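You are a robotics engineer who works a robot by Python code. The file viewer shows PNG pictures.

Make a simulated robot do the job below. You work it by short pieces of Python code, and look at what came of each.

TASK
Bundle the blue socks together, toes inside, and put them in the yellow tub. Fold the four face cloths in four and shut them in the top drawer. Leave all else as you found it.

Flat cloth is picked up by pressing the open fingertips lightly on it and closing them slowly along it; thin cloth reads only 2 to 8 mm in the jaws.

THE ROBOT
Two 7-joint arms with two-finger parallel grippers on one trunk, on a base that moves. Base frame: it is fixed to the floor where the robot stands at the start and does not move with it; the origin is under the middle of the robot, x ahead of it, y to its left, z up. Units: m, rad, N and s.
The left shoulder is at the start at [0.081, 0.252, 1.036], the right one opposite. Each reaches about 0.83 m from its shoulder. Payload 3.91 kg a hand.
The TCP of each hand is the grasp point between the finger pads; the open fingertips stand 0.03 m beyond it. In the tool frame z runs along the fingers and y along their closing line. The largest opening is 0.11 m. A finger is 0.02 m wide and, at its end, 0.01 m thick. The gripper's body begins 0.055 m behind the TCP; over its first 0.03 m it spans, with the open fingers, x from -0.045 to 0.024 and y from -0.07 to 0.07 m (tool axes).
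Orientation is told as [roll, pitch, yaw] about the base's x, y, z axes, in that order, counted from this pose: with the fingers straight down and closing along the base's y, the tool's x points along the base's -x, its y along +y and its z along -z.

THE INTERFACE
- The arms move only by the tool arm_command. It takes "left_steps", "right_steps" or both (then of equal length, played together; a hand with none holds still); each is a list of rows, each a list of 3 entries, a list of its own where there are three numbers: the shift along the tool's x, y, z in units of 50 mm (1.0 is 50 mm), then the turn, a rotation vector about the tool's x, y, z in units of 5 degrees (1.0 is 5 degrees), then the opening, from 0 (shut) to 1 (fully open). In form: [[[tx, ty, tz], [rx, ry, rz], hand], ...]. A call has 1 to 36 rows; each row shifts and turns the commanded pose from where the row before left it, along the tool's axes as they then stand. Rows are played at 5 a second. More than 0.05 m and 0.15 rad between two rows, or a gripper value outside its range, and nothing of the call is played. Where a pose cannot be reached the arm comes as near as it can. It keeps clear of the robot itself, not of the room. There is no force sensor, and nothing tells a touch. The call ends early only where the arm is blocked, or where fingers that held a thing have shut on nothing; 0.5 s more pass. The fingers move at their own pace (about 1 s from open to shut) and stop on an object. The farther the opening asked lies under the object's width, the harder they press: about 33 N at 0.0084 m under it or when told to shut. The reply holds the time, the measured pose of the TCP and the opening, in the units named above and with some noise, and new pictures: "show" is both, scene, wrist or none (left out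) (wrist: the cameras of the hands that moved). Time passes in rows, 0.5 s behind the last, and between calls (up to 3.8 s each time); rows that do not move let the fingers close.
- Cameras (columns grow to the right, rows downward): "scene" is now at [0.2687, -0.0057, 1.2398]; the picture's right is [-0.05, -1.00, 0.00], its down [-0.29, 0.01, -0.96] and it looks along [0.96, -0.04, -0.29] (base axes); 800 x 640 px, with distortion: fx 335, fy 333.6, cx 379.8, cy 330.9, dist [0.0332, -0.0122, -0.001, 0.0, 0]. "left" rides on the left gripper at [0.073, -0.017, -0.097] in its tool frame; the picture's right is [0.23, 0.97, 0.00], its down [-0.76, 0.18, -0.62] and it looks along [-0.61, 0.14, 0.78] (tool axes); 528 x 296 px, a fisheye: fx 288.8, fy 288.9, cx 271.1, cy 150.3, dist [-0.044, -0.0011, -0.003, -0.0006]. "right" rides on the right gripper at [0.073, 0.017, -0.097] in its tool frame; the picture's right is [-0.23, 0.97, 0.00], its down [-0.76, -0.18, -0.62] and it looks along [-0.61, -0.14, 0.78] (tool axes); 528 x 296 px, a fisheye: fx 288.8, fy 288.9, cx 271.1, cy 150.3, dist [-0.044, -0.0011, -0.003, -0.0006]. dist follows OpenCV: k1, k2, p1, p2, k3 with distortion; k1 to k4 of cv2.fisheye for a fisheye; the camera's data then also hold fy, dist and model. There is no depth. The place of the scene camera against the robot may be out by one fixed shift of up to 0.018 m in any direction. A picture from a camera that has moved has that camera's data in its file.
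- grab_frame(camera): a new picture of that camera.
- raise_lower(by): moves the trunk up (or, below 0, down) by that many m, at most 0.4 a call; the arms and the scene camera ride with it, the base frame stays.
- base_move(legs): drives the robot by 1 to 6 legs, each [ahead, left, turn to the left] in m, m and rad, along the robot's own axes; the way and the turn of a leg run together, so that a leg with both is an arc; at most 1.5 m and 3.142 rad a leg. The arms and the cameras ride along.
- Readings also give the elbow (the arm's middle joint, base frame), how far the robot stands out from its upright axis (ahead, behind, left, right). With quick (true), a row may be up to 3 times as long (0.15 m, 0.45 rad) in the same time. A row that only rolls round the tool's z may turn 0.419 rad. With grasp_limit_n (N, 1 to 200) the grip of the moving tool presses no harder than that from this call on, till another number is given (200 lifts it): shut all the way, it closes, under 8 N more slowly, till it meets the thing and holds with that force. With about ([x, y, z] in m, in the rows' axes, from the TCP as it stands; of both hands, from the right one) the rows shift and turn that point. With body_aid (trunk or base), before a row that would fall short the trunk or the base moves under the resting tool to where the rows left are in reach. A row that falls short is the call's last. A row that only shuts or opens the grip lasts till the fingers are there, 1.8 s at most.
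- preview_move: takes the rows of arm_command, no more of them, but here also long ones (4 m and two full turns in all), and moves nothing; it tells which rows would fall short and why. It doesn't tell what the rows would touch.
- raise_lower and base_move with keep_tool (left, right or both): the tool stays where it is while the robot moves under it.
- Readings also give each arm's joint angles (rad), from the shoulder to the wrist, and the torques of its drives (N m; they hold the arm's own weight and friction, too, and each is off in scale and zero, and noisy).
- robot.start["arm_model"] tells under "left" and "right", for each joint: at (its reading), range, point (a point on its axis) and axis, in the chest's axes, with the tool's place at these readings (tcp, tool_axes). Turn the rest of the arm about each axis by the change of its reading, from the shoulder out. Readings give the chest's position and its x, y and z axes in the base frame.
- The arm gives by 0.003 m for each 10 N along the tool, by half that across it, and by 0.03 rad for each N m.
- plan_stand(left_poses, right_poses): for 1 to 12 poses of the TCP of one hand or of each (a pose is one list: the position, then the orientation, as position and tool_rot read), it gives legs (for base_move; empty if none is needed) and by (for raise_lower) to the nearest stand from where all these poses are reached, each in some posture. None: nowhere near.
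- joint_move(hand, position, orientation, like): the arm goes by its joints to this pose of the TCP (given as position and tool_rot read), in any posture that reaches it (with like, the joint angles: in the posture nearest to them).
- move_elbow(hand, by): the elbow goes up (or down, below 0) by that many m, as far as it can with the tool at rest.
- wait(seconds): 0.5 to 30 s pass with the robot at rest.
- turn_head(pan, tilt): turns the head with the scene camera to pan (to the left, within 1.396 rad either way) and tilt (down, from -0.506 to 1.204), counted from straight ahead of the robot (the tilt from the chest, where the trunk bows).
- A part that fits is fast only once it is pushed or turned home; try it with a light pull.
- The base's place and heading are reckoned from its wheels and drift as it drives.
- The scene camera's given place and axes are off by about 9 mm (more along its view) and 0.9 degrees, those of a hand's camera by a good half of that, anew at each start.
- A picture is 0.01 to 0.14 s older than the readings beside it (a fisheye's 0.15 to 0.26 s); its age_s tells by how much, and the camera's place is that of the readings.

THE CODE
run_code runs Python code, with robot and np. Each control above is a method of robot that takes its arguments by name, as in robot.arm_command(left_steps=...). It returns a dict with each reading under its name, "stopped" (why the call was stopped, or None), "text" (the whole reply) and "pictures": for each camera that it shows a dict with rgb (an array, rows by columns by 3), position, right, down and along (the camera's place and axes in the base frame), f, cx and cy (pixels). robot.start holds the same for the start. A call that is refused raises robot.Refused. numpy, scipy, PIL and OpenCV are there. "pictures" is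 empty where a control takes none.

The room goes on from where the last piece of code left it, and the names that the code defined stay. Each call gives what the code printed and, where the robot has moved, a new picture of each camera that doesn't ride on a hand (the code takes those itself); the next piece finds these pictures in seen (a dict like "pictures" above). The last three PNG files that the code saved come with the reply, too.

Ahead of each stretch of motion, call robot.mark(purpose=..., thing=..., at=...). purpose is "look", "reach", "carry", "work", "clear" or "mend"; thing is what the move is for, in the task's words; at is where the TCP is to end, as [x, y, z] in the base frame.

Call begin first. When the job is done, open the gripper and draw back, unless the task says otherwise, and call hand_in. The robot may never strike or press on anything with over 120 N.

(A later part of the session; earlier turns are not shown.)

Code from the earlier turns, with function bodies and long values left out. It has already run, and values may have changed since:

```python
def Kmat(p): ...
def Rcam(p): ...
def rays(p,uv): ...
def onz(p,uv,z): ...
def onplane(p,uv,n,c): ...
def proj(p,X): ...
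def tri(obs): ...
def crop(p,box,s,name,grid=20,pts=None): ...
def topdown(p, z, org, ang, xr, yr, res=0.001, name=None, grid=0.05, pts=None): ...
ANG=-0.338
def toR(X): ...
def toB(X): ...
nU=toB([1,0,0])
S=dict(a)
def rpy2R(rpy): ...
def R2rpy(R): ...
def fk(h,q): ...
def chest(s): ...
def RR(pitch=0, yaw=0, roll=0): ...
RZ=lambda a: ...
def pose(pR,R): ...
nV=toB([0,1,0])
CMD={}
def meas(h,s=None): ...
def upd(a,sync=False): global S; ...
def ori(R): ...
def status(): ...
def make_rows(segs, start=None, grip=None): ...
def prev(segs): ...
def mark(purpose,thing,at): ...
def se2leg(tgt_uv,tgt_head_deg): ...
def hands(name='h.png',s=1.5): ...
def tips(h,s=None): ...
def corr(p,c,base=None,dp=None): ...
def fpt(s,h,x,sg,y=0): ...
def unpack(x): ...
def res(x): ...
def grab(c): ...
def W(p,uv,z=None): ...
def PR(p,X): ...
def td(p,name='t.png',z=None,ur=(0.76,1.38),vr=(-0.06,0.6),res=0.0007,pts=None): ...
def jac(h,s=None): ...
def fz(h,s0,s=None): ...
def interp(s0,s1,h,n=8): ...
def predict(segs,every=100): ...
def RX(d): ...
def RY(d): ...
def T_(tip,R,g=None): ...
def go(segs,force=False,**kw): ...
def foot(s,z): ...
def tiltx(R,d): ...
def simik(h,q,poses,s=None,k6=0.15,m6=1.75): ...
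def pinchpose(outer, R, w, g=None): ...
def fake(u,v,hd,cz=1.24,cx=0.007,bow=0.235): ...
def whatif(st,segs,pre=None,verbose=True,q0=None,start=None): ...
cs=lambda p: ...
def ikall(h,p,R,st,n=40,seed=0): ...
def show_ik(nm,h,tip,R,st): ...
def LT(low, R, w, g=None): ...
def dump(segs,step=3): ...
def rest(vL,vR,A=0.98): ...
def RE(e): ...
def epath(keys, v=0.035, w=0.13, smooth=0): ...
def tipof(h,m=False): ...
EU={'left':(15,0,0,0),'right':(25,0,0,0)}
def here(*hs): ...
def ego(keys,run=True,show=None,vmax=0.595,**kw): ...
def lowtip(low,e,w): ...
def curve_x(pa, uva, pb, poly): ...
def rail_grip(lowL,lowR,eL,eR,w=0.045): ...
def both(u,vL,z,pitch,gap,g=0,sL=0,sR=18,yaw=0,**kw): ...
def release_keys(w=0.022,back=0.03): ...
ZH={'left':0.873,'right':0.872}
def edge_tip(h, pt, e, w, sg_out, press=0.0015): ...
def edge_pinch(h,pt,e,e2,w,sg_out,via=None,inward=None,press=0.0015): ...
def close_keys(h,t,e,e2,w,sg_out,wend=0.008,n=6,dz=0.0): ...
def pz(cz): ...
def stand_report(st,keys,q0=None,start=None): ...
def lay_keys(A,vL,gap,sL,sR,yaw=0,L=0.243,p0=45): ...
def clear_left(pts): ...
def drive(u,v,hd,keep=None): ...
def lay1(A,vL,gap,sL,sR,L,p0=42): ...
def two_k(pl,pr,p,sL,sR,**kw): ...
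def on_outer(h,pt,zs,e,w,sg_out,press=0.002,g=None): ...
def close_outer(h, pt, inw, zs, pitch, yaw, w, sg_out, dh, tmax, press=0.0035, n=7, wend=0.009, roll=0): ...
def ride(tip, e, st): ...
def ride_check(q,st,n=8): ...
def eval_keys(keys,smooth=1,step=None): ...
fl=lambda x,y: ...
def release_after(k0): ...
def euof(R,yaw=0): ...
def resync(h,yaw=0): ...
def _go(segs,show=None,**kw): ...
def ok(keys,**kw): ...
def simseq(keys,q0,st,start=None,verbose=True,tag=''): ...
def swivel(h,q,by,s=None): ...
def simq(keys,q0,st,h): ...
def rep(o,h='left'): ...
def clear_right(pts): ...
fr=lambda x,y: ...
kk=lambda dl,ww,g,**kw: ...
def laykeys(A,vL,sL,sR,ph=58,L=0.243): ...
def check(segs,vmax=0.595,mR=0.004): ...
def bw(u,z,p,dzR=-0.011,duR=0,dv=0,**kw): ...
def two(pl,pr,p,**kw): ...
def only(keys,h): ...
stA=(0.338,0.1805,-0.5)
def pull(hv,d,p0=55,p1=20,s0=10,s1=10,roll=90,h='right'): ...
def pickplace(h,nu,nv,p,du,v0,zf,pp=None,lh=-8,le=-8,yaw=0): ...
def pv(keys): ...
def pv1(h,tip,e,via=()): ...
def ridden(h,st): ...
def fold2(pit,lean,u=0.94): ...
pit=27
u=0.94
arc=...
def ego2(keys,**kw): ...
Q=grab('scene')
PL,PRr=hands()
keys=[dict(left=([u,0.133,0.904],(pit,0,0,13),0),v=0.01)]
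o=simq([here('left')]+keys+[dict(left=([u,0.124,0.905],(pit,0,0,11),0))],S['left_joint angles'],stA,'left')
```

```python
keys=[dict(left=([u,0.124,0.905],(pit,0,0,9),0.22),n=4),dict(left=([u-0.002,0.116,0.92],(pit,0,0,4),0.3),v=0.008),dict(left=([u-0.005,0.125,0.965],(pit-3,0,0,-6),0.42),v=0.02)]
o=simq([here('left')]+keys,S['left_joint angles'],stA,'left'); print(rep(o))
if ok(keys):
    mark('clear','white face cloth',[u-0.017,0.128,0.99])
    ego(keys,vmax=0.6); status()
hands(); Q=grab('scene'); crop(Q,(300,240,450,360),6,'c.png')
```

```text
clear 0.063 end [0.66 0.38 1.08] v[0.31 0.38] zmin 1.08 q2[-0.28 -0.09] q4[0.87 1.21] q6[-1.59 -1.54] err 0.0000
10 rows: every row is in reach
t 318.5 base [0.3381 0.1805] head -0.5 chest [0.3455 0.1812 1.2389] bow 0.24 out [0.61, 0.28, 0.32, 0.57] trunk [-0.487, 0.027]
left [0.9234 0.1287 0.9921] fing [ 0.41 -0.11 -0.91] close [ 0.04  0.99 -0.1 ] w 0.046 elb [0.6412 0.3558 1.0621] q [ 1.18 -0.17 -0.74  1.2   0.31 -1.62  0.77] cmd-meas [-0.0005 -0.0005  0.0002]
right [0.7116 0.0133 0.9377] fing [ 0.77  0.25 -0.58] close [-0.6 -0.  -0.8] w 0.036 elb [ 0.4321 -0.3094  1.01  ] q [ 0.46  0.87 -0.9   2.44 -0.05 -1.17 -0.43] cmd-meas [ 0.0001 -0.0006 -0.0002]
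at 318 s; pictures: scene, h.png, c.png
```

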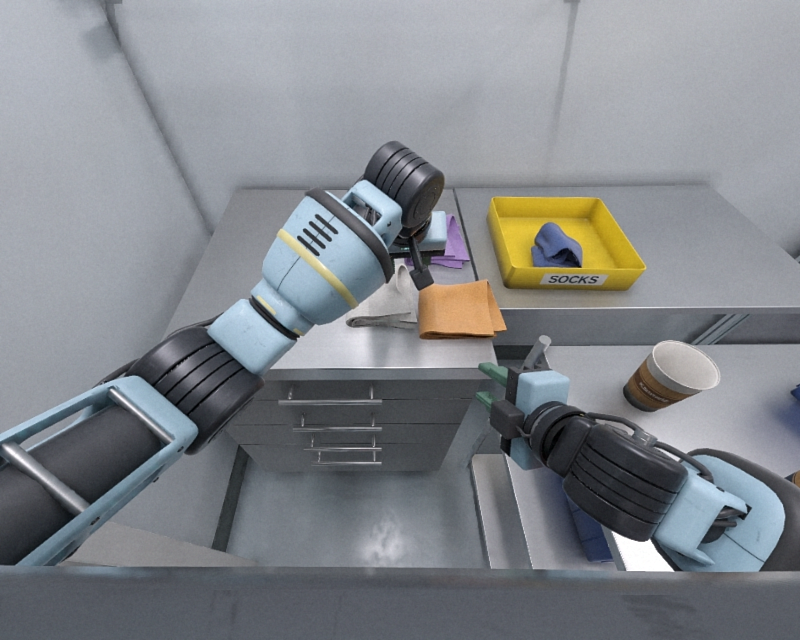

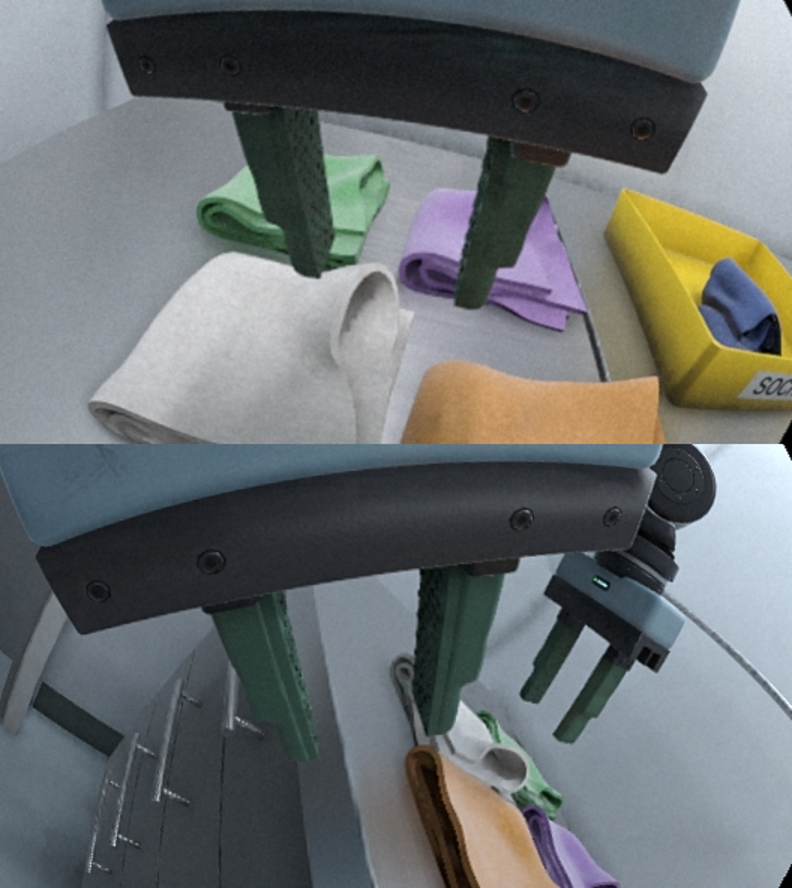

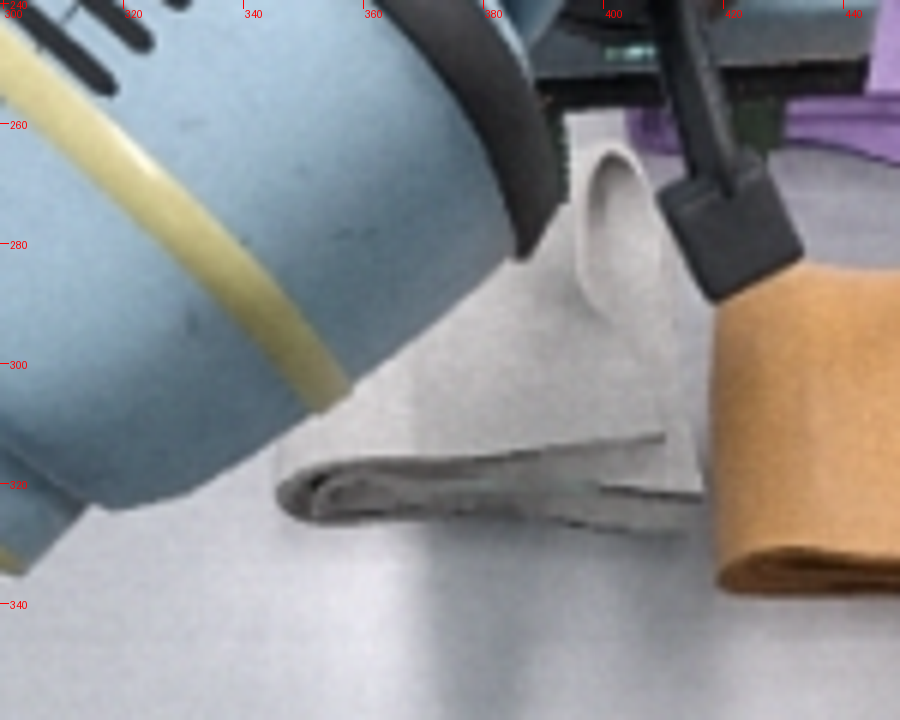

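```python
print('drawer left edge',toR(onplane(Q,[(180,381),(199,401),(222,425),(262,470)],nU,0.815)))
print('frame foot',W(Q,[(256,561),(212,548),(240,447)],0.0),W(Q,[(212,548),(240,447)],0.08))
PL,PRr=hands()
print('frame foot (right cam)',W(PRr,[fr(17,731),fr(2,722)],0.0))
r=tri([(PRr,fr(228,729)),(Q,(381.5,401.5))]); print('bar end',toR(r[0]),r[1])
r=tri([(PRr,fr(264,734)),(Q,(371,384))]); print('foot',toR(r[0]),r[1])
BU,BZ=0.778,0.764
def pull(hv,d,p0=55,p1=20,s0=10,s1=10,deep=0.016,g=0,n=4):
    ks=[]
    for f in np.linspace(0,1,n+1):
        e=(p0+(p1-p0)*f,0,90,s0+(s1-s0)*f); ks.append({'right':(np.array([BU-d*f,hv,BZ])+deep*RE(e)[:,2],e,g)})
    return ks
for up in(0,0.08,0.14):
  for s_ in(5,15):
    q=np.array(S['right_joint angles'])
    if up: q,el_=swivel('right',q,up)
    pk=pull(0.23,0.23,56,15,s_,s_); t,e,_=pk[0]['right']
    ks=[here('right'),dict(right=(t-0.06*RE(e)[:,2],e,0.33))]+pk
    o=simq(ks,q,stA,'right'); print(up,s_,rep(o,'right'),[int(1000*clear_right(x[1])) for x in o][::2])
```

```text
drawer left edge [[0.815  0.5683 0.7754]
 [0.815  0.5687 0.6872]
 [0.815  0.5686 0.5531]
 [0.815  0.5777 0.1604]]
frame foot [[0.5707 0.5867 0.    ]
 [0.6076 0.7437 0.    ]
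 [0.948  0.7395 0.    ]] [[0.6004 0.7102 0.08  ]
 [0.9209 0.7063 0.08  ]]
frame foot (right cam) [[0.5875 0.5939 0.    ]
 [0.5374 0.5884 0.    ]]
bar end [0.7789 0.1713 0.7637] [0.0026, 0.0026]
foot [0.8184 0.1922 0.7626] [0.003, 0.003]
0 5 clear 0.000 end [ 0.37 -0.06  0.9 ] v[-0.31 -0.06] zmin 0.90 q2[0.04 0.85] q4[1.44 2.44] q6[-1.67 -1.10] err 0.0000 [95, 49, 23, 19, 36, 40, 44, 58, 77]
0 15 clear 0.000 end [ 0.38 -0.1   0.9 ] v[-0.31 -0.09] zmin 0.90 q2[0.13 0.85] q4[1.51 2.44] q6[-1.49 -0.90] err 0.0000 [95, 57, 32, 18, 17, 20, 24, 36, 53]
0.08 5 clear 0.000 end [ 0.37 -0.06  0.9 ] v[-0.31 -0.06] zmin 0.90 q2[0.04 0.85] q4[1.44 2.44] q6[-1.67 -1.10] err 0.0000 [95, 49, 23, 19, 36, 40, 44, 58, 77]
0.08 15 clear 0.000 end [ 0.38 -0.1   0.9 ] v[-0.31 -0.09] zmin 0.90 q2[0.13 0.85] q4[1.51 2.44] q6[-1.49 -0.90] err 0.0000 [95, 57, 32, 18, 17, 20, 24, 36, 53]
0.14 5 clear 0.000 end [ 0.37 -0.06  0.9 ] v[-0.31 -0.06] zmin 0.90 q2[0.04 0.85] q4[1.44 2.44] q6[-1.67 -1.10] err 0.0000 [95, 49, 23, 19, 36, 40, 44, 58, 77]
0.14 15 clear 0.000 end [ 0.38 -0.1   0.9 ] v[-0.31 -0.09] zmin 0.90 q2[0.13 0.85] q4[1.51 2.44] q6[-1.49 -0.90] err 0.0000 [95, 57, 32, 18, 17, 20, 24, 36, 53]
at 318 s; pictures: h.png
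```

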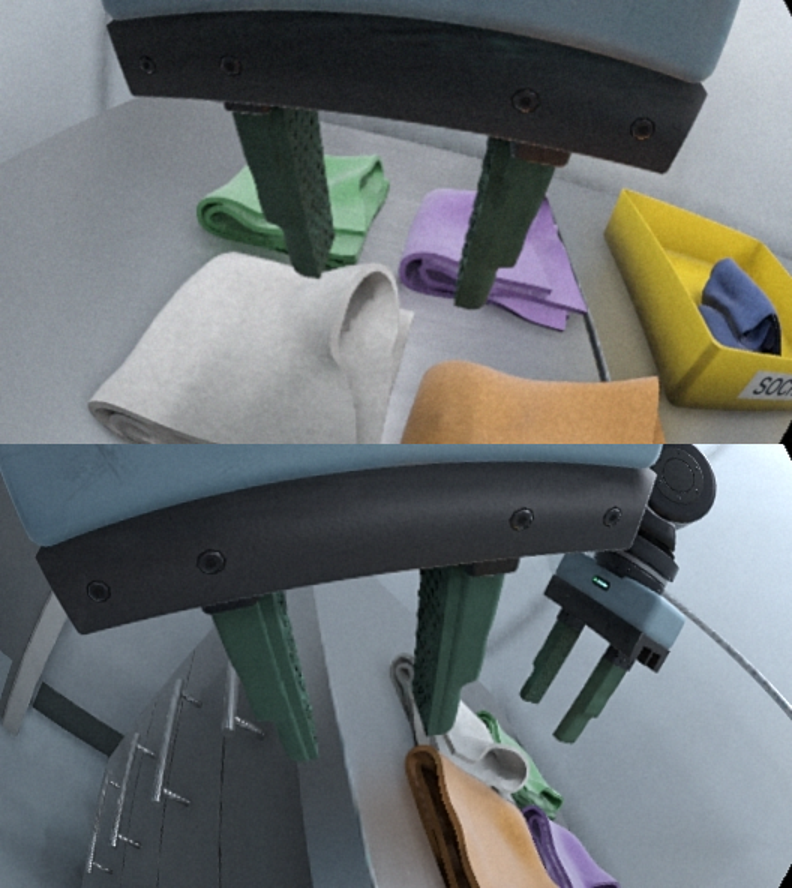

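```python
pk=pull(0.235,0.225,56,20,8,8,deep=0.014); t,e,_=pk[0]['right']
keys=[dict(right=([0.728,0.15,0.85],(55,0,90,11),0.29),left=([0.94,0.18,0.97],(22,0,0,-10),0.45)),dict(right=(t-0.045*RE(e)[:,2],e,0.29),left=([0.945,0.215,0.97],(20,0,0,-12),0.45))]
for h in('left','right'):
    o=simq([here(h)]+only(keys,h),S[h+'_joint angles'],stA,h); print(h,rep(o,h),min(clear_right(x[1]) for x in o) if h=='right' else '')
ZEL=0.88
if ok(keys,smooth=1):
    mark('reach','top drawer',t-0.03*RE(e)[:,2])
    ego(keys,smooth=1,vmax=0.6); status()
PL,PRr=hands(); Q=grab('scene'); crop(Q,(260,230,450,430),4,'c.png')
```

```text
left clear 0.050 end [0.64 0.43 1.05] v[0.36 0.43] zmin 1.05 q2[-0.15 0.04] q4[1.21 1.36] q6[-1.67 -1.63] err 0.0000 
right clear 0.000 end [ 0.45 -0.08  0.91] v[-0.31 -0.08] zmin 0.91 q2[0.11 0.85] q4[1.65 2.44] q6[-1.26 -1.16] err 0.0000 0.01563880173333483
9 rows: every row is in reach
t 320.7 base [0.338  0.1806] head -0.5 chest [0.3456 0.1811 1.2386] bow 0.24 out [0.62, 0.28, 0.32, 0.33] trunk [-0.487, 0.027]
left [0.9346 0.2216 0.9967] fing [ 0.34 -0.21 -0.92] close [ 0.07  0.98 -0.2 ] w 0.049 elb [0.6403 0.4223 1.043 ] q [ 1.13  0.02 -0.58  1.35  0.48 -1.68  0.62] cmd-meas [ 0.0004 -0.0003  0.0009]
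right [0.7279 0.2273 0.7976] fing [ 0.82  0.14 -0.55] close [-0.56 -0.   -0.83] w 0.033 elb [ 0.4486 -0.0819  0.911 ] q [ 0.46  0.12 -1.18  1.66 -0.64 -1.16 -0.3 ] cmd-meas [ 0.     -0.0008  0.0002]
at 321 s; pictures: scene, h.png, c.png
```

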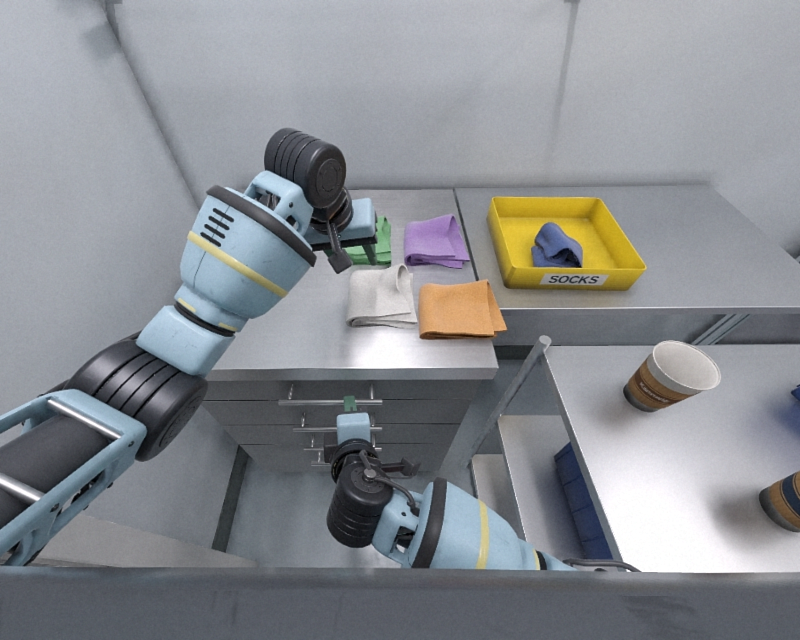

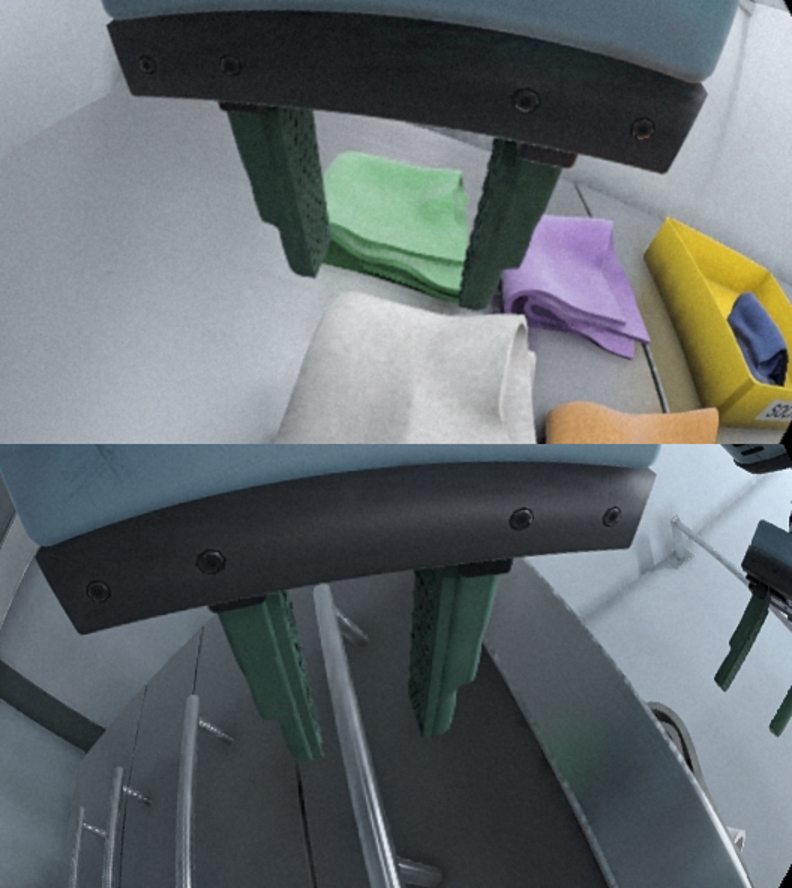

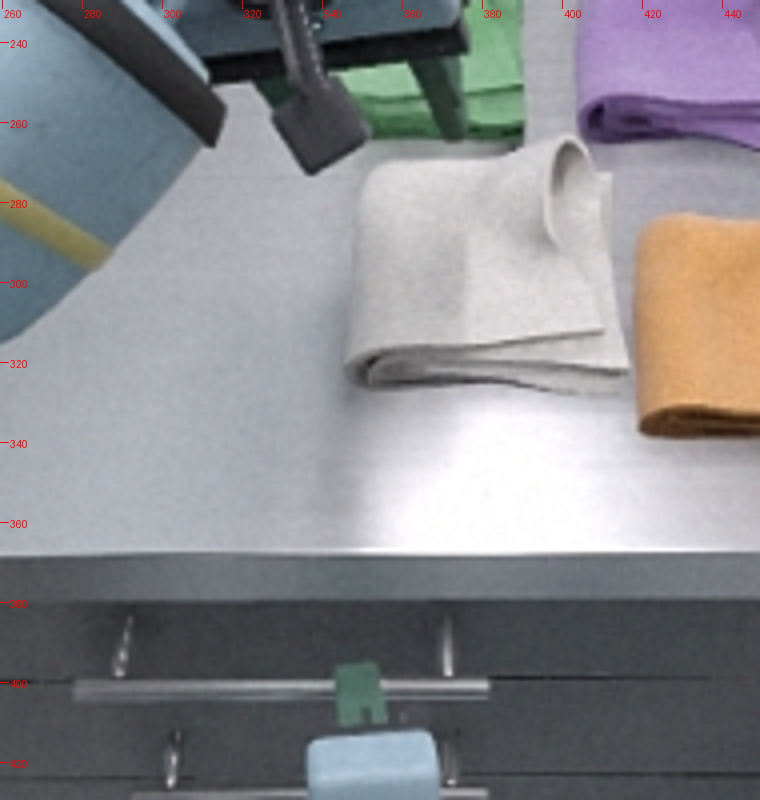

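```python
for px in[(323,592),(340,680),(354,745),(372,825),(385,884)]:
    print(px,W(PRr,[fr(*px)],BZ)[0],toR(onplane(PRr,[fr(*px)],nU,BU))[0])
for px in[(323,592),(354,745),(385,884)]:
    print(curve_x(PRr,fr(*px),Q,[(278,401.7),(381.5,401.3)]))
print('foot',toR(tri([(PRr,fr(440,877)),(Q,(371,384))])[0]))
print('countertop lower edge',toR(onplane(PRr,[fr(560,783),fr(610,880)],nU,0.786)))
```

```text
(323, 592) [0.7728 0.3572 0.764 ] [0.778  0.3662 0.7609]
(340, 680) [0.7719 0.2814 0.764 ] [0.778  0.2884 0.7603]
(354, 745) [0.7718 0.2435 0.764 ] [0.778  0.2486 0.7603]
(372, 825) [0.7714 0.2064 0.764 ] [0.778 0.21  0.76 ]
(385, 884) [0.7704 0.1828 0.764 ] [0.778  0.1854 0.7594]
(array([0.7777, 0.3657, 0.7611]), 0.3)
(array([0.7775, 0.2482, 0.7606]), 0.1)
(array([0.7789, 0.1858, 0.7588]), 0.1)
foot [0.815  0.192  0.7636]
countertop lower edge [[0.786  0.1929 0.828 ]
 [0.786  0.1546 0.8291]]
at 321 s; pictures: none, as the robot has not moved
```

```python
BU,BZ=0.777,0.761
def barpose(d,p,s=8,hv=0.235,deep=0.014,g=0,**kw):
    e=(p,0,90,s); return dict(right=(np.array([BU-d,hv,BZ])+deep*RE(e)[:,2],e,g),**kw)
mark('reach','top drawer',barpose(0,56)['right'][0]-0.03*RE((56,0,90,8))[:,2])
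ego([barpose(0,56,g=0.29,v=0.015),barpose(0,56,g=0,n=3),barpose(0,56,g=0,n=2)],vmax=0.6); s0=dict(S); print('w',S['right_gripper_width'],meas('right')[0]-CMD['right'][0])
mark('work','top drawer',barpose(0.225,20)['right'][0]-0.03*RE((20,0,90,8))[:,2])
ego([barpose(0.012,55,v=0.006)],vmax=0.6); print('w',S['right_gripper_width'],meas('right')[0]-CMD['right'][0],np.round(np.array(S['right_joint torques'])-s0['right_joint torques'],1))
hands()
```

```text
w 0.0115 [-0.0007  0.0009 -0.0008]
w 0.0115 [ 0.0055  0.0006 -0.0008] [-5.3 -0.9 -3.8  0.9  0.7 -0.5 -0. ]
at 324 s; pictures: scene, h.png
```

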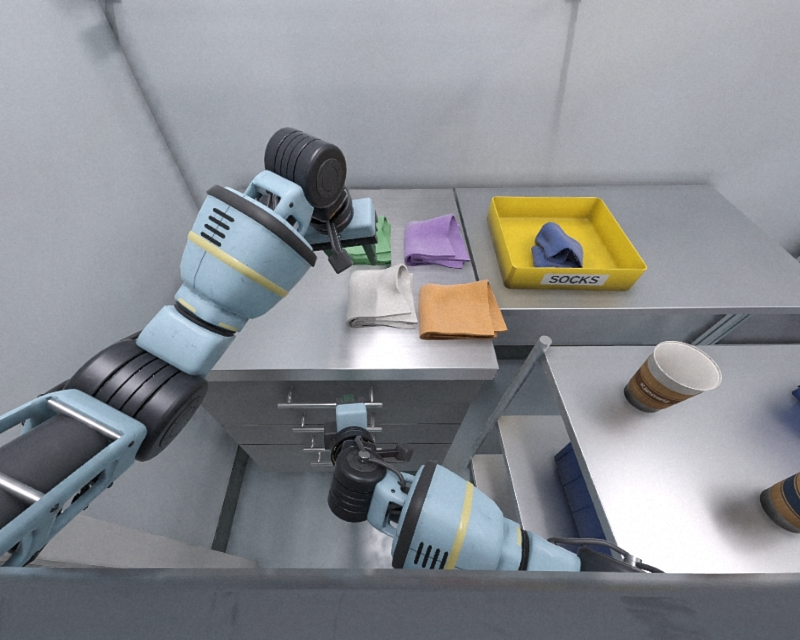

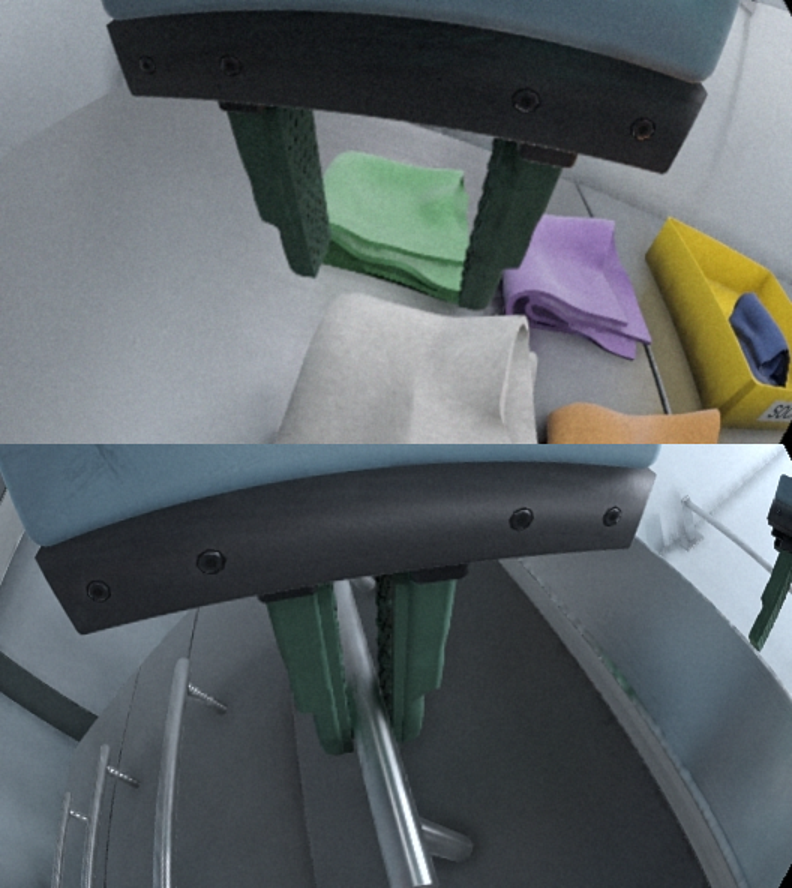

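```python
k1=[barpose(0.05,50,v=0.012)]
ego(k1,vmax=0.6); dfl=meas('right')[0]-CMD['right'][0]; print('w',S['right_gripper_width'],dfl)
if S['right_gripper_width']>0.009 and np.linalg.norm(dfl)<0.009:
    k2=[barpose(0.11,39,v=0.018),barpose(0.17,29,v=0.018),barpose(0.225,20,v=0.014)]
    if ok(k2):
        ego(k2,vmax=0.6); print('w',S['right_gripper_width'],meas('right')[0]-CMD['right'][0])
status(); hands(); Q=grab('scene'); crop(Q,(100,350,560,580),2,'c.png')
```

```text
w 0.0118 [ 0.0001  0.0007 -0.0004]
13 rows: every row is in reach
w 0.0118 [-0.0007  0.0001  0.0021]
t 329.2 base [0.3381 0.1805] head -0.5 chest [0.3459 0.1809 1.2393] bow 0.24 out [0.62, 0.28, 0.32, 0.34] trunk [-0.487, 0.027]
left [0.9352 0.2209 0.9965] fing [ 0.34 -0.21 -0.92] close [ 0.07  0.98 -0.2 ] w 0.049 elb [0.6404 0.4213 1.044 ] q [ 1.13  0.02 -0.58  1.35  0.48 -1.67  0.62] cmd-meas [-0.0002  0.0003  0.0011]
right [0.5459 0.2329 0.778 ] fing [ 0.34  0.13 -0.93] close [-0.94 -0.   -0.34] w 0.0118 elb [ 0.4012 -0.0858  0.9031] q [ 0.33  0.13 -1.29  1.94 -0.18 -1.61 -0.32] cmd-meas [ 0.0007 -0.0001 -0.0021]
at 329 s; pictures: scene, h.png, c.png
```

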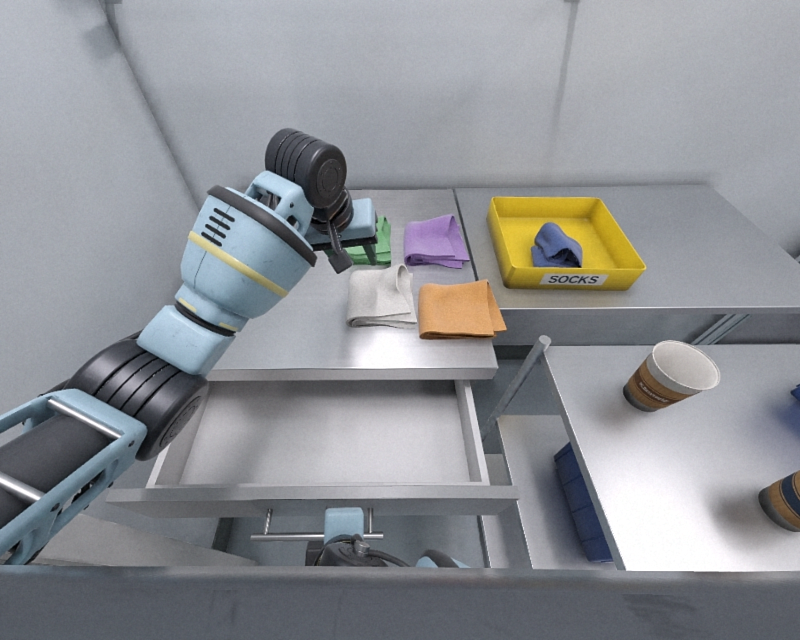

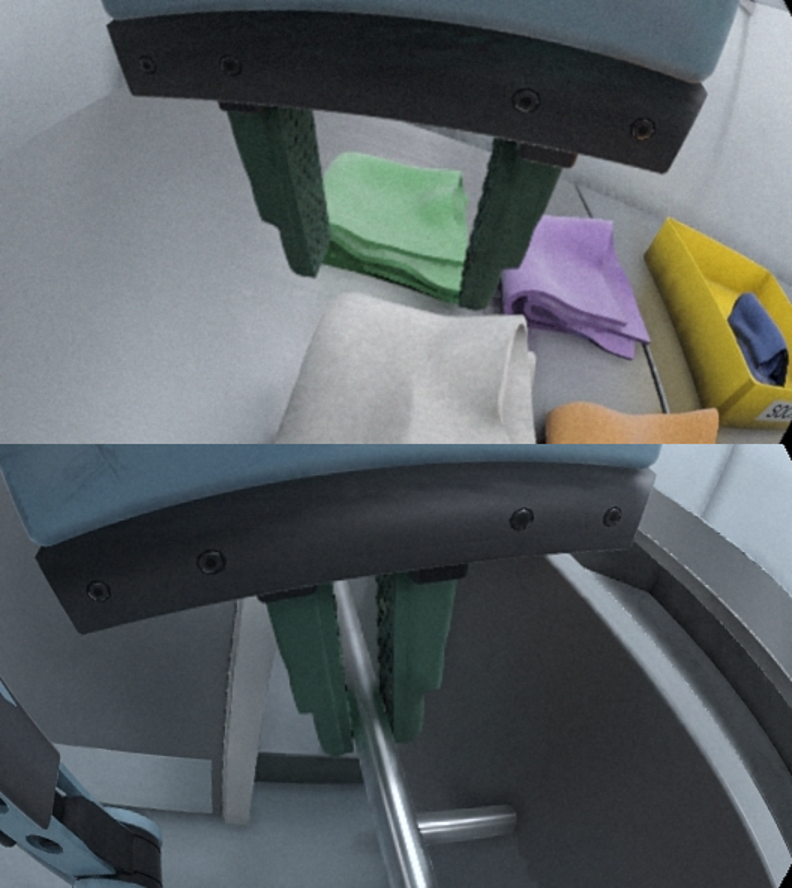

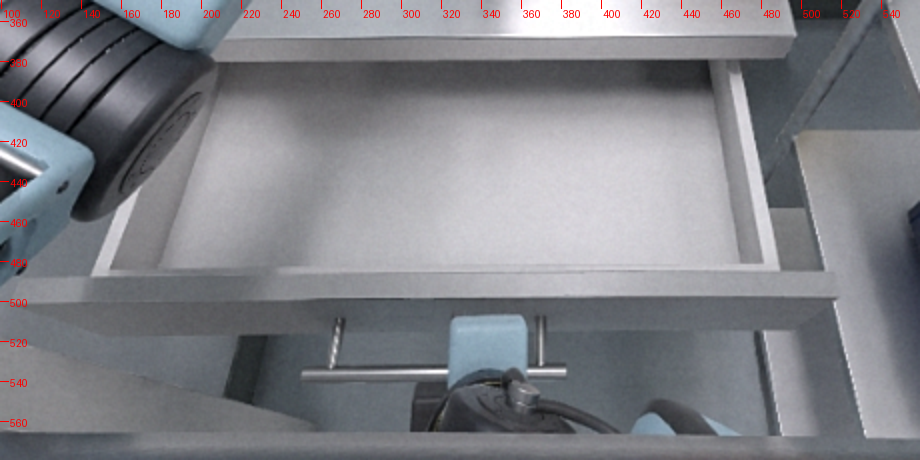

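```python
crop(Q,(430,365,530,520),6,'c.png'); crop(Q,(100,400,240,520),6,'d.png')
print('panel top outer',toR(onplane(Q,[(517,498.5),(400,499),(300,499.5)],nU,0.591)))
print('panel bottom',toR(onplane(Q,[(498,514.5),(400,515)],nU,0.591)))
for zt in(0.83,0.81,0.80,0.79,0.78):
    a_=W(Q,[(461.5,381),(480,481),(468,381),(488,484),(154.5,483),(145,487),(400,481.5),(400,485)],zt); print(zt,np.round(a_[:,:2],3).tolist())
    print('   floor',np.round(toR(onplane(Q,[(454,382),(468,481)],nV,a_[1,1])),3).tolist(),np.round(toR(onplane(Q,[(180,481),(200,420)],nV,a_[4,1])),3).tolist())
```

```text
panel top outer [[ 0.591  -0.0187  0.8401]
 [ 0.591   0.1454  0.8315]
 [ 0.591   0.2893  0.8283]]
panel bottom [[ 0.591  -0.0258  0.7169]
 [ 0.591   0.1397  0.7058]]
0.83 [[0.784, 0.028], [0.616, 0.026], [0.785, 0.016], [0.612, 0.015], [0.614, 0.505], [0.609, 0.517], [0.615, 0.144], [0.61, 0.145]]
   floor [[0.818, 0.026, 0.767], [0.634, 0.026, 0.757]] [[0.632, 0.505, 0.765], [0.736, 0.505, 0.77]]
0.81 [[0.796, 0.023], [0.621, 0.02], [0.796, 0.01], [0.617, 0.009], [0.619, 0.518], [0.613, 0.53], [0.62, 0.143], [0.615, 0.144]]
   floor [[0.83, 0.02, 0.744], [0.639, 0.02, 0.735]] [[0.638, 0.518, 0.743], [0.746, 0.518, 0.748]]
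0.8 [[0.801, 0.02], [0.623, 0.018], [0.801, 0.008], [0.619, 0.006], [0.621, 0.524], [0.616, 0.536], [0.622, 0.143], [0.617, 0.143]]
   floor [[0.836, 0.018, 0.733], [0.642, 0.018, 0.723]] [[0.641, 0.524, 0.731], [0.75, 0.524, 0.737]]
0.79 [[0.807, 0.017], [0.626, 0.015], [0.807, 0.005], [0.622, 0.003], [0.624, 0.53], [0.618, 0.543], [0.625, 0.142], [0.619, 0.142]]
   floor [[0.843, 0.015, 0.722], [0.645, 0.015, 0.712]] [[0.643, 0.53, 0.72], [0.755, 0.53, 0.726]]
0.78 [[0.813, 0.014], [0.628, 0.012], [0.813, 0.002], [0.624, 0.0], [0.626, 0.537], [0.62, 0.549], [0.627, 0.142], [0.622, 0.142]]
   floor [[0.849, 0.012, 0.711], [0.648, 0.012, 0.7]] [[0.646, 0.537, 0.709], [0.76, 0.537, 0.715]]
at 329 s; pictures: c.png, d.png
```

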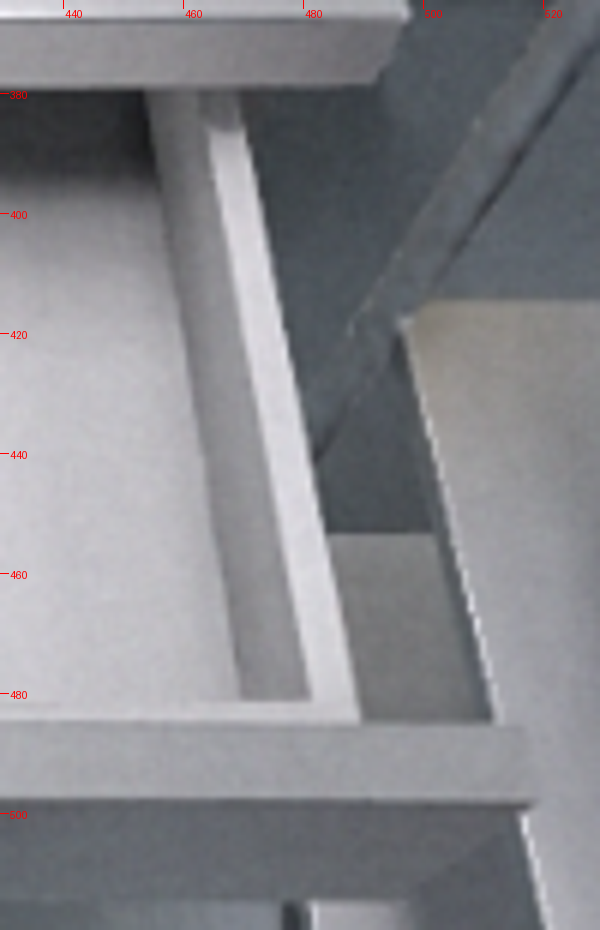

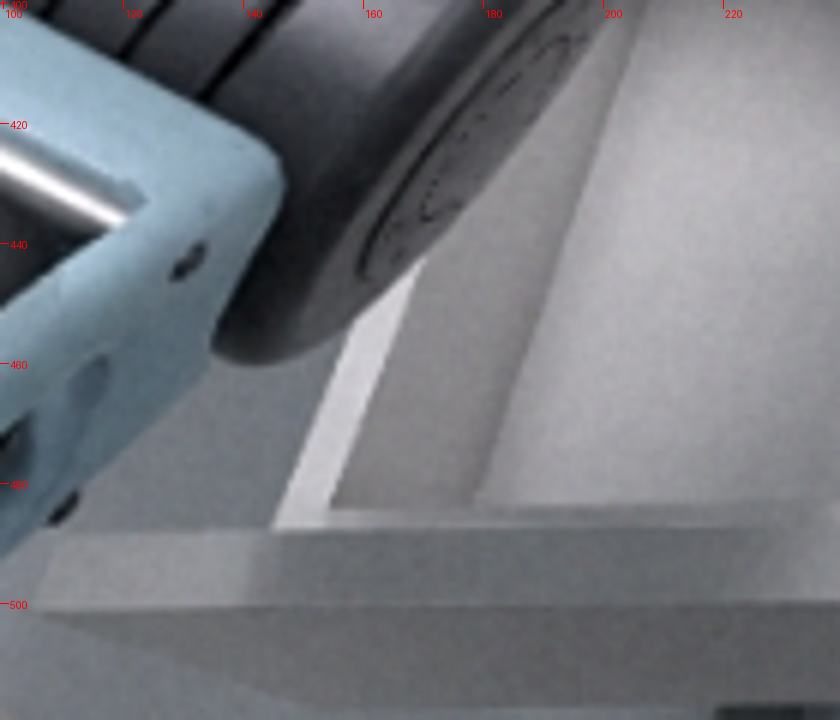

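```python
ZF=0.728
def pickplace(h,nu,nv,p,du,v0,zf,pp=None,lh=-6,le=-8,yaw=0):
    pp=p if pp is None else pp
    ck=close_outer(h,[nu,nv+0.004],[0,-1],ZH[h],p,yaw,0.05,1,0.02,24,wend=0.018); t0,e0,g0=ck[0][h]; tl,el,_=ck[-1][h]
    K=lambda t,e,**kw: dict({h:(t,e,0)},**kw)
    return [K(t0+[0,0.005,0.06],e0),ck[0],ck[-1],K(tl+[-0.01,-0.05,0.145],(p,0,0,lh)),K([0.80,v0+0.02,1.025],(pp,0,0,lh)),K([du-0.01,v0+0.012,1.0],(pp,0,0,lh)),K([du-0.01,v0+0.012,zf+0.12],(pp,0,0,lh)),K([du+0.01,v0+0.105,zf+0.025],(pp,0,0,le)),K([du,v0+0.09,0.86],(pp,0,0,3)),K([0.80,v0+0.07,0.96],(pp,0,0,0))]
qL=np.array(S['left_joint angles'])
for st in[(0.40,0.175,-8),(0.42,0.175,-6),(0.42,0.175,-12),(0.44,0.175,-6)]:
  for up in(0,0.14):
    qq=qL; c2=ridden('left',st)
    if up:
        qq,el_=swivel('left',qq,up,fake(*st))
    print(st,up)
    for name,ks in[('white',pickplace('left',0.95,0.24,10,0.70,0.16,ZF,4)),('orange',pickplace('left',0.91,0.10,8,0.70,0.025,ZF,6,-10,-15)),('green',pickplace('left',1.115,0.277,20,0.70,0.16,ZF+0.02,8)),('purple',pickplace('left',1.115,0.12,27,0.70,0.025,ZF+0.02,16,-10,-15))]:
        o=simq([c2]+ks,qq,st,'left'); print('  ',name,rep(o)); qq=o[-1][0]; c2=ks[-1]
```

```text
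(0.4, 0.175, -8) 0
   white clear 0.004 end [0.76 0.54 1.16] v[0.37 0.59] zmin 0.97 q2[0.03 0.73] q4[1.36 2.32] q6[-1.94 -1.19] err 0.0001
   orange clear 0.049 end [0.79 0.4  1.17] v[0.35 0.54] zmin 1.05 q2[0.01 0.59] q4[1.29 2.07] q6[-1.67 -1.11] err 0.0000
   green clear 0.017 end [0.77 0.54 1.19] v[0.40 0.58] zmin 1.10 q2[0.18 0.72] q4[0.79 2.36] q6[-1.66 -0.92] err 0.0001
   purple clear 0.050 end [0.79 0.4  1.21] v[0.24 0.54] zmin 1.10 q2[-0.34 0.59] q4[0.19 2.12] q6[-1.60 -0.74] err 0.0017
(0.4, 0.175, -8) 0.14
   white clear 0.020 end [0.77 0.54 1.2 ] v[0.45 0.58] zmin 1.09 q2[0.33 0.70] q4[1.36 2.33] q6[-1.59 -0.98] err 0.0000
   orange clear 0.050 end [0.79 0.4  1.21] v[0.35 0.54] zmin 1.09 q2[0.03 0.59] q4[1.29 2.07] q6[-1.51 -0.99] err 0.0000
   green clear 0.034 end [0.78 0.53 1.25] v[0.40 0.56] zmin 1.13 q2[0.18 0.64] q4[0.79 2.36] q6[-1.48 -0.86] err 0.0001
   purple clear 0.051 end [0.79 0.38 1.27] v[0.24 0.53] zmin 1.14 q2[-0.34 0.57] q4[0.19 2.12] q6[-1.40 -0.70] err 0.0017
(0.42, 0.175, -6) 0
   white clear 0.012 end [0.78 0.54 1.16] v[0.39 0.59] zmin 0.97 q2[0.03 0.70] q4[1.36 2.35] q6[-1.91 -1.19] err 0.0001
   orange clear 0.052 end [0.8  0.4  1.17] v[0.35 0.54] zmin 1.06 q2[-0.02 0.55] q4[1.33 2.10] q6[-1.66 -1.10] err 0.0000
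   green clear 0.025 end [0.78 0.54 1.2 ] v[0.40 0.58] zmin 1.10 q2[0.14 0.66] q4[0.89 2.38] q6[-1.64 -0.90] err 0.0001
   purple clear 0.052 end [0.81 0.39 1.23] v[0.28 0.54] zmin 1.11 q2[-0.24 0.55] q4[0.48 2.15] q6[-1.57 -0.74] err 0.0002
(0.42, 0.175, -6) 0.14
   white clear 0.025 end [0.78 0.54 1.21] v[0.47 0.58] zmin 1.09 q2[0.33 0.66] q4[1.36 2.35] q6[-1.60 -0.99] err 0.0000
   orange clear 0.052 end [0.81 0.4  1.22] v[0.35 0.54] zmin 1.09 q2[-0.01 0.55] q4[1.33 2.10] q6[-1.51 -1.00] err 0.0000
   green clear 0.041 end [0.79 0.53 1.26] v[0.40 0.56] zmin 1.13 q2[0.13 0.59] q4[0.89 2.38] q6[-1.47 -0.84] err 0.0001
   purple clear 0.054 end [0.8  0.38 1.28] v[0.28 0.53] zmin 1.14 q2[-0.24 0.52] q4[0.48 2.15] q6[-1.37 -0.68] err 0.0002
(0.42, 0.175, -12) 0
   white clear 0.032 end [0.8  0.54 1.17] v[0.35 0.58] zmin 0.96 q2[0.03 0.79] q4[1.36 2.42] q6[-1.93 -1.18] err 0.0001
   orange clear 0.065 end [0.83 0.4  1.18] v[0.34 0.54] zmin 1.06 q2[0.07 0.67] q4[1.46 2.20] q6[-1.66 -1.09] err 0.0000
   green clear 0.045 end [0.81 0.53 1.21] v[0.40 0.57] zmin 1.10 q2[0.25 0.75] q4[1.09 2.44] q6[-1.65 -0.87] err 0.0054
   purple clear 0.067 end [0.83 0.38 1.23] v[0.32 0.53] zmin 1.11 q2[-0.00 0.67] q4[0.82 2.24] q6[-1.60 -0.73] err 0.0000
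(0.42, 0.175, -12) 0.14
   white clear 0.043 end [0.81 0.54 1.2 ] v[0.43 0.58] zmin 1.09 q2[0.33 0.82] q4[1.36 2.42] q6[-1.61 -0.96] err 0.0000
   orange clear 0.066 end [0.83 0.4  1.22] v[0.34 0.54] zmin 1.09 q2[0.07 0.67] q4[1.46 2.20] q6[-1.51 -0.99] err 0.0000
   green clear 0.060 end [0.81 0.53 1.26] v[0.40 0.55] zmin 1.13 q2[0.25 0.68] q4[1.09 2.44] q6[-1.48 -0.79] err 0.0054
   purple clear 0.068 end [0.83 0.37 1.29] v[0.30 0.53] zmin 1.15 q2[-0.08 0.64] q4[0.82 2.24] q6[-1.40 -0.65] err 0.0000
(0.44, 0.175, -6) 0
   white clear 0.025 end [0.8  0.54 1.17] v[0.39 0.59] zmin 0.96 q2[0.03 0.69] q4[1.36 2.39] q6[-1.93 -1.19] err 0.0001
   orange clear 0.059 end [0.82 0.4  1.18] v[0.34 0.54] zmin 1.06 q2[-0.04 0.55] q4[1.41 2.17] q6[-1.65 -1.09] err 0.0000
   green clear 0.041 end [0.81 0.53 1.22] v[0.40 0.57] zmin 1.11 q2[0.13 0.63] q4[1.05 2.43] q6[-1.62 -0.87] err 0.0001
   purple clear 0.061 end [0.82 0.38 1.24] v[0.31 0.53] zmin 1.12 q2[-0.14 0.54] q4[0.73 2.21] q6[-1.55 -0.72] err 0.0001
(0.44, 0.175, -6) 0.14
   white clear 0.036 end [0.8  0.54 1.21] v[0.47 0.58] zmin 1.09 q2[0.33 0.69] q4[1.36 2.39] q6[-1.61 -0.99] err 0.0000
   orange clear 0.060 end [0.83 0.4  1.22] v[0.35 0.54] zmin 1.09 q2[-0.04 0.55] q4[1.41 2.17] q6[-1.51 -1.00] err 0.0000
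   green clear 0.055 end [0.81 0.52 1.27] v[0.40 0.55] zmin 1.14 q2[0.12 0.55] q4[1.05 2.43] q6[-1.47 -0.80] err 0.0001
   purple clear 0.061 end [0.82 0.37 1.28] v[0.30 0.52] zmin 1.15 q2[-0.19 0.50] q4[0.73 2.21] q6[-1.36 -0.65] err 0.0001
at 329 s; pictures: none, as the robot has not moved
```

```python
k=[barpose(0.265,14,v=0.01)]
t,e,_=k[0]['right']
k2=[barpose(0.265,14,g=0.27,n=3),dict(right=(t-0.05*RE(e)[:,2],e,0.27),v=0.02),dict(right=([0.505,0.19,0.865],(12,0,90,10),0.27),v=0.03),dict(right=([0.515,0.05,0.89],(16,0,90,12),0.27)),dict(right=([0.52,-0.085,0.90],(20,0,90,12),0.27))]
o=simq([here('right')]+k+k2,S['right_joint angles'],stA,'right'); print(rep(o,'right'),[int(1000*clear_right(x[1])) for x in o])
for x in o[::2]: print(np.round(x[0],2),np.round(x[1][3],2),np.round(x[1][5],2))
ok(k+k2)
```

```text
clear 0.000 end [ 0.36 -0.4   1.19] v[-0.40 -0.02] zmin 0.90 q2[-0.07 1.49] q4[1.92 2.51] q6[-1.92 -0.83] err 0.0954 [53, 55, 58, 61, 64, 67, 67, 67, 67, 68, 69, 71, 69, 120, 202, 201, 197, 186, 162, 135, 115, 109, 105, 113]
[ 0.33  0.13 -1.29  1.92 -0.17 -1.59 -0.32] [ 0.4  -0.09  0.9 ] [0.48 0.21 0.95]
[ 0.3   0.13 -1.29  1.94 -0.15 -1.62 -0.32] [ 0.39 -0.09  0.9 ] [0.47 0.21 0.96]
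[ 0.28  0.12 -1.3   1.96 -0.14 -1.64 -0.32] [ 0.39 -0.09  0.9 ] [0.47 0.21 0.96]
[ 0.27  0.12 -1.3   1.96 -0.13 -1.65 -0.31] [ 0.38 -0.09  0.9 ] [0.46 0.21 0.96]
[ 0.27  0.12 -1.3   1.96 -0.13 -1.65 -0.31] [ 0.38 -0.09  0.9 ] [0.46 0.21 0.96]
[ 0.27  0.12 -1.31  2.07 -0.14 -1.76 -0.32] [ 0.38 -0.08  0.9 ] [0.45 0.2  0.99]
[ 0.26  0.13 -1.28  2.21 -0.12 -1.88 -0.36] [ 0.38 -0.09  0.9 ] [0.45 0.18 1.03]
[-0.13 -0.07 -0.98  2.39 -0.41 -1.92 -0.91] [ 0.26 -0.02  0.92] [0.46 0.15 1.08]
[-0.16  0.03 -0.86  2.51 -0.33 -1.9  -0.98] [ 0.25 -0.06  0.92] [0.46 0.1  1.08]
[-0.12  0.18 -0.74  2.51 -0.14 -1.81 -0.93] [ 0.27 -0.11  0.92] [0.48 0.06 1.05]
[-0.08  0.52 -0.61  2.51  0.16 -1.61 -0.78] [ 0.29 -0.22  0.95] [ 0.5  -0.01  1.03]
[-0.15  1.11 -0.5   2.51  0.41 -1.15 -0.53] [ 0.32 -0.36  1.08] [ 0.5  -0.12  1.02]
23 rows: right hand would fall short: row 12, 13, 14, 15, 16, 17, 18, 19, 20, 21, 22, 23 (row 12: the arm would meet the robot's body; short by 0.009 m and 0.0 rad; the last pose is in reach with the trunk moved by -0.4 m; with body_aid the robot looks for a place from which the rows are in reach)
at 329 s; pictures: scene
```

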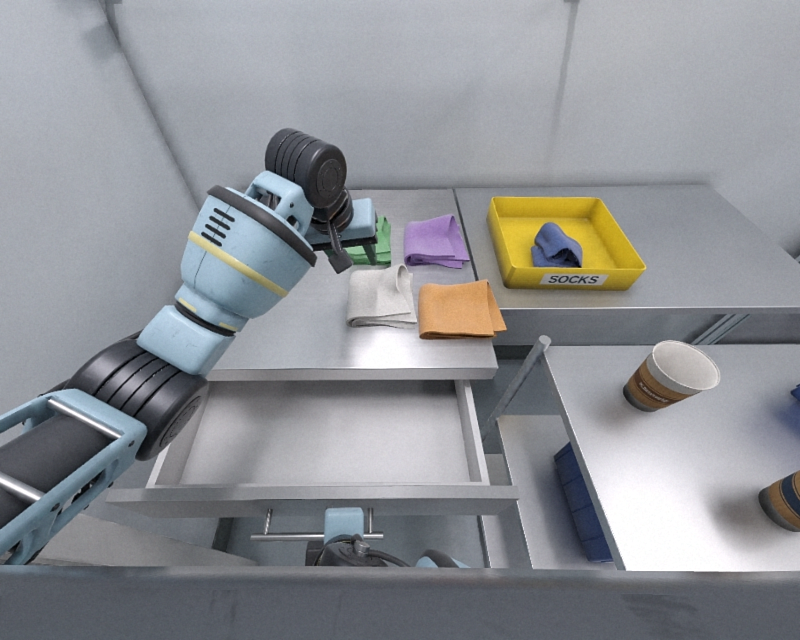

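```python
def trial(h,keys,st=None,pv_=True,detail=False):
    b=S['robot x, y, heading']; st=st or (*toR(b[:2]),np.degrees(b[2]-ANG))
    o=simq([here(h)]+only(keys,h),S[h+'_joint angles'],st,h); print(h,rep(o,h),'cr %.3f'%min(clear_right(x[1]) for x in o) if h=='right' else '')
    if detail:
        for x in o[::2]: print('   ',np.round(x[0],2),np.round(x[1][3],2),np.round(x[1][5],2))
    if pv_: pv(keys)
    return o
k=[barpose(0.26,12,v=0.01)]
t,e,_=k[0]['right']
for pz,sp,vv in((-8,15,0.12),(-15,20,0.14),(-15,5,0.10)):
    k2=[barpose(0.26,12,g=0.25,n=3),dict(right=(t-0.035*RE(e)[:,2],(6,0,90,10),0.25),v=0.015),dict(right=([0.512,vv+0.04,0.80],(pz,0,90,sp),0.25),v=0.03),dict(right=([0.53,vv,0.86],(pz,0,90,sp),0.25)),dict(right=([0.63,0.04,0.91],(10,0,90,15),0.25)),dict(right=([0.72,-0.08,0.96],(42,0,90,12),0.25))]
    print(pz,sp,vv); trial('right',k+k2,detail=(pz==-8))
```

```text
-8 15 0.12
right clear 0.000 end [ 0.42 -0.39  1.14] v[-0.39 -0.08] zmin 0.90 q2[0.11 1.29] q4[1.92 2.51] q6[-1.93 -1.05] err 0.0130 cr 0.025
    [ 0.33  0.13 -1.29  1.92 -0.17 -1.59 -0.32] [ 0.4  -0.09  0.9 ] [0.48 0.21 0.95]
    [ 0.3   0.12 -1.28  1.94 -0.12 -1.63 -0.33] [ 0.39 -0.09  0.9 ] [0.48 0.21 0.96]
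    [ 0.28  0.12 -1.27  1.96 -0.08 -1.66 -0.33] [ 0.39 -0.08  0.9 ] [0.47 0.21 0.96]
    [ 0.28  0.12 -1.27  1.96 -0.08 -1.66 -0.33] [ 0.39 -0.08  0.9 ] [0.47 0.21 0.96]
    [ 0.28  0.11 -1.25  1.99 -0.04 -1.7  -0.35] [ 0.39 -0.08  0.9 ] [0.48 0.2  0.97]
    [ 0.28  0.11 -1.2   2.06  0.05 -1.78 -0.37] [ 0.39 -0.08  0.9 ] [0.49 0.19 1.  ]
    [ 0.26  0.22 -1.02  2.19  0.31 -1.82 -0.42] [ 0.38 -0.12  0.91] [0.52 0.13 1.01]
    [ 0.29  0.31 -0.91  2.29  0.52 -1.89 -0.41] [ 0.4  -0.15  0.91] [0.55 0.09 1.03]
    [ 0.48  0.44 -0.95  2.39  0.75 -1.89 -0.23] [ 0.45 -0.19  0.94] [0.56 0.06 1.07]
    [ 0.62  0.61 -0.94  2.45  0.81 -1.79 -0.25] [ 0.49 -0.24  0.98] [0.58 0.02 1.1 ]
    [ 0.68  0.76 -0.86  2.48  0.84 -1.68 -0.33] [ 0.49 -0.29  1.01] [ 0.59 -0.02  1.12]
    [ 0.67  0.96 -0.82  2.51  0.73 -1.48 -0.42] [ 0.47 -0.33  1.05] [ 0.59 -0.06  1.12]
    [ 0.63  1.18 -0.8   2.51  0.59 -1.19 -0.43] [ 0.44 -0.37  1.11] [ 0.59 -0.11  1.12]
25 rows: right hand would fall short: row 21, 22, 23, 24 (row 21: joint 4 at its end (1 is at the shoulder); short by 0.016 m and 0.07 rad; the last pose is in reach with the trunk moved by -0.35 m; with body_aid the robot looks for a place from which the rows are in reach)
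-15 20 0.14
right clear 0.000 end [ 0.42 -0.39  1.13] v[-0.39 -0.08] zmin 0.90 q2[0.11 1.27] q4[1.92 2.51] q6[-1.91 -1.06] err 0.0130 cr 0.025
27 rows: right hand would fall short: row 23, 24, 25, 26 (row 23: joint 4 at its end (1 is at the shoulder); short by 0.016 m and 0.07 rad; the last pose is in reach with the trunk moved by -0.35 m; with body_aid the robot looks for a place from which the rows are in reach)
-15 5 0.1
right clear 0.000 end [ 0.43 -0.39  1.17] v[-0.39 -0.08] zmin 0.90 q2[0.11 1.35] q4[1.92 2.51] q6[-1.93 -1.00] err 0.0131 cr 0.014
26 rows: right hand would fall short: row 22, 23, 24, 25 (row 22: joint 4 at its end (1 is at the shoulder); short by 0.017 m and 0.07 rad; the last pose is in reach with the trunk moved by -0.35 m; with body_aid the robot looks for a place from which the rows are in reach)
at 329 s; pictures: scene
```

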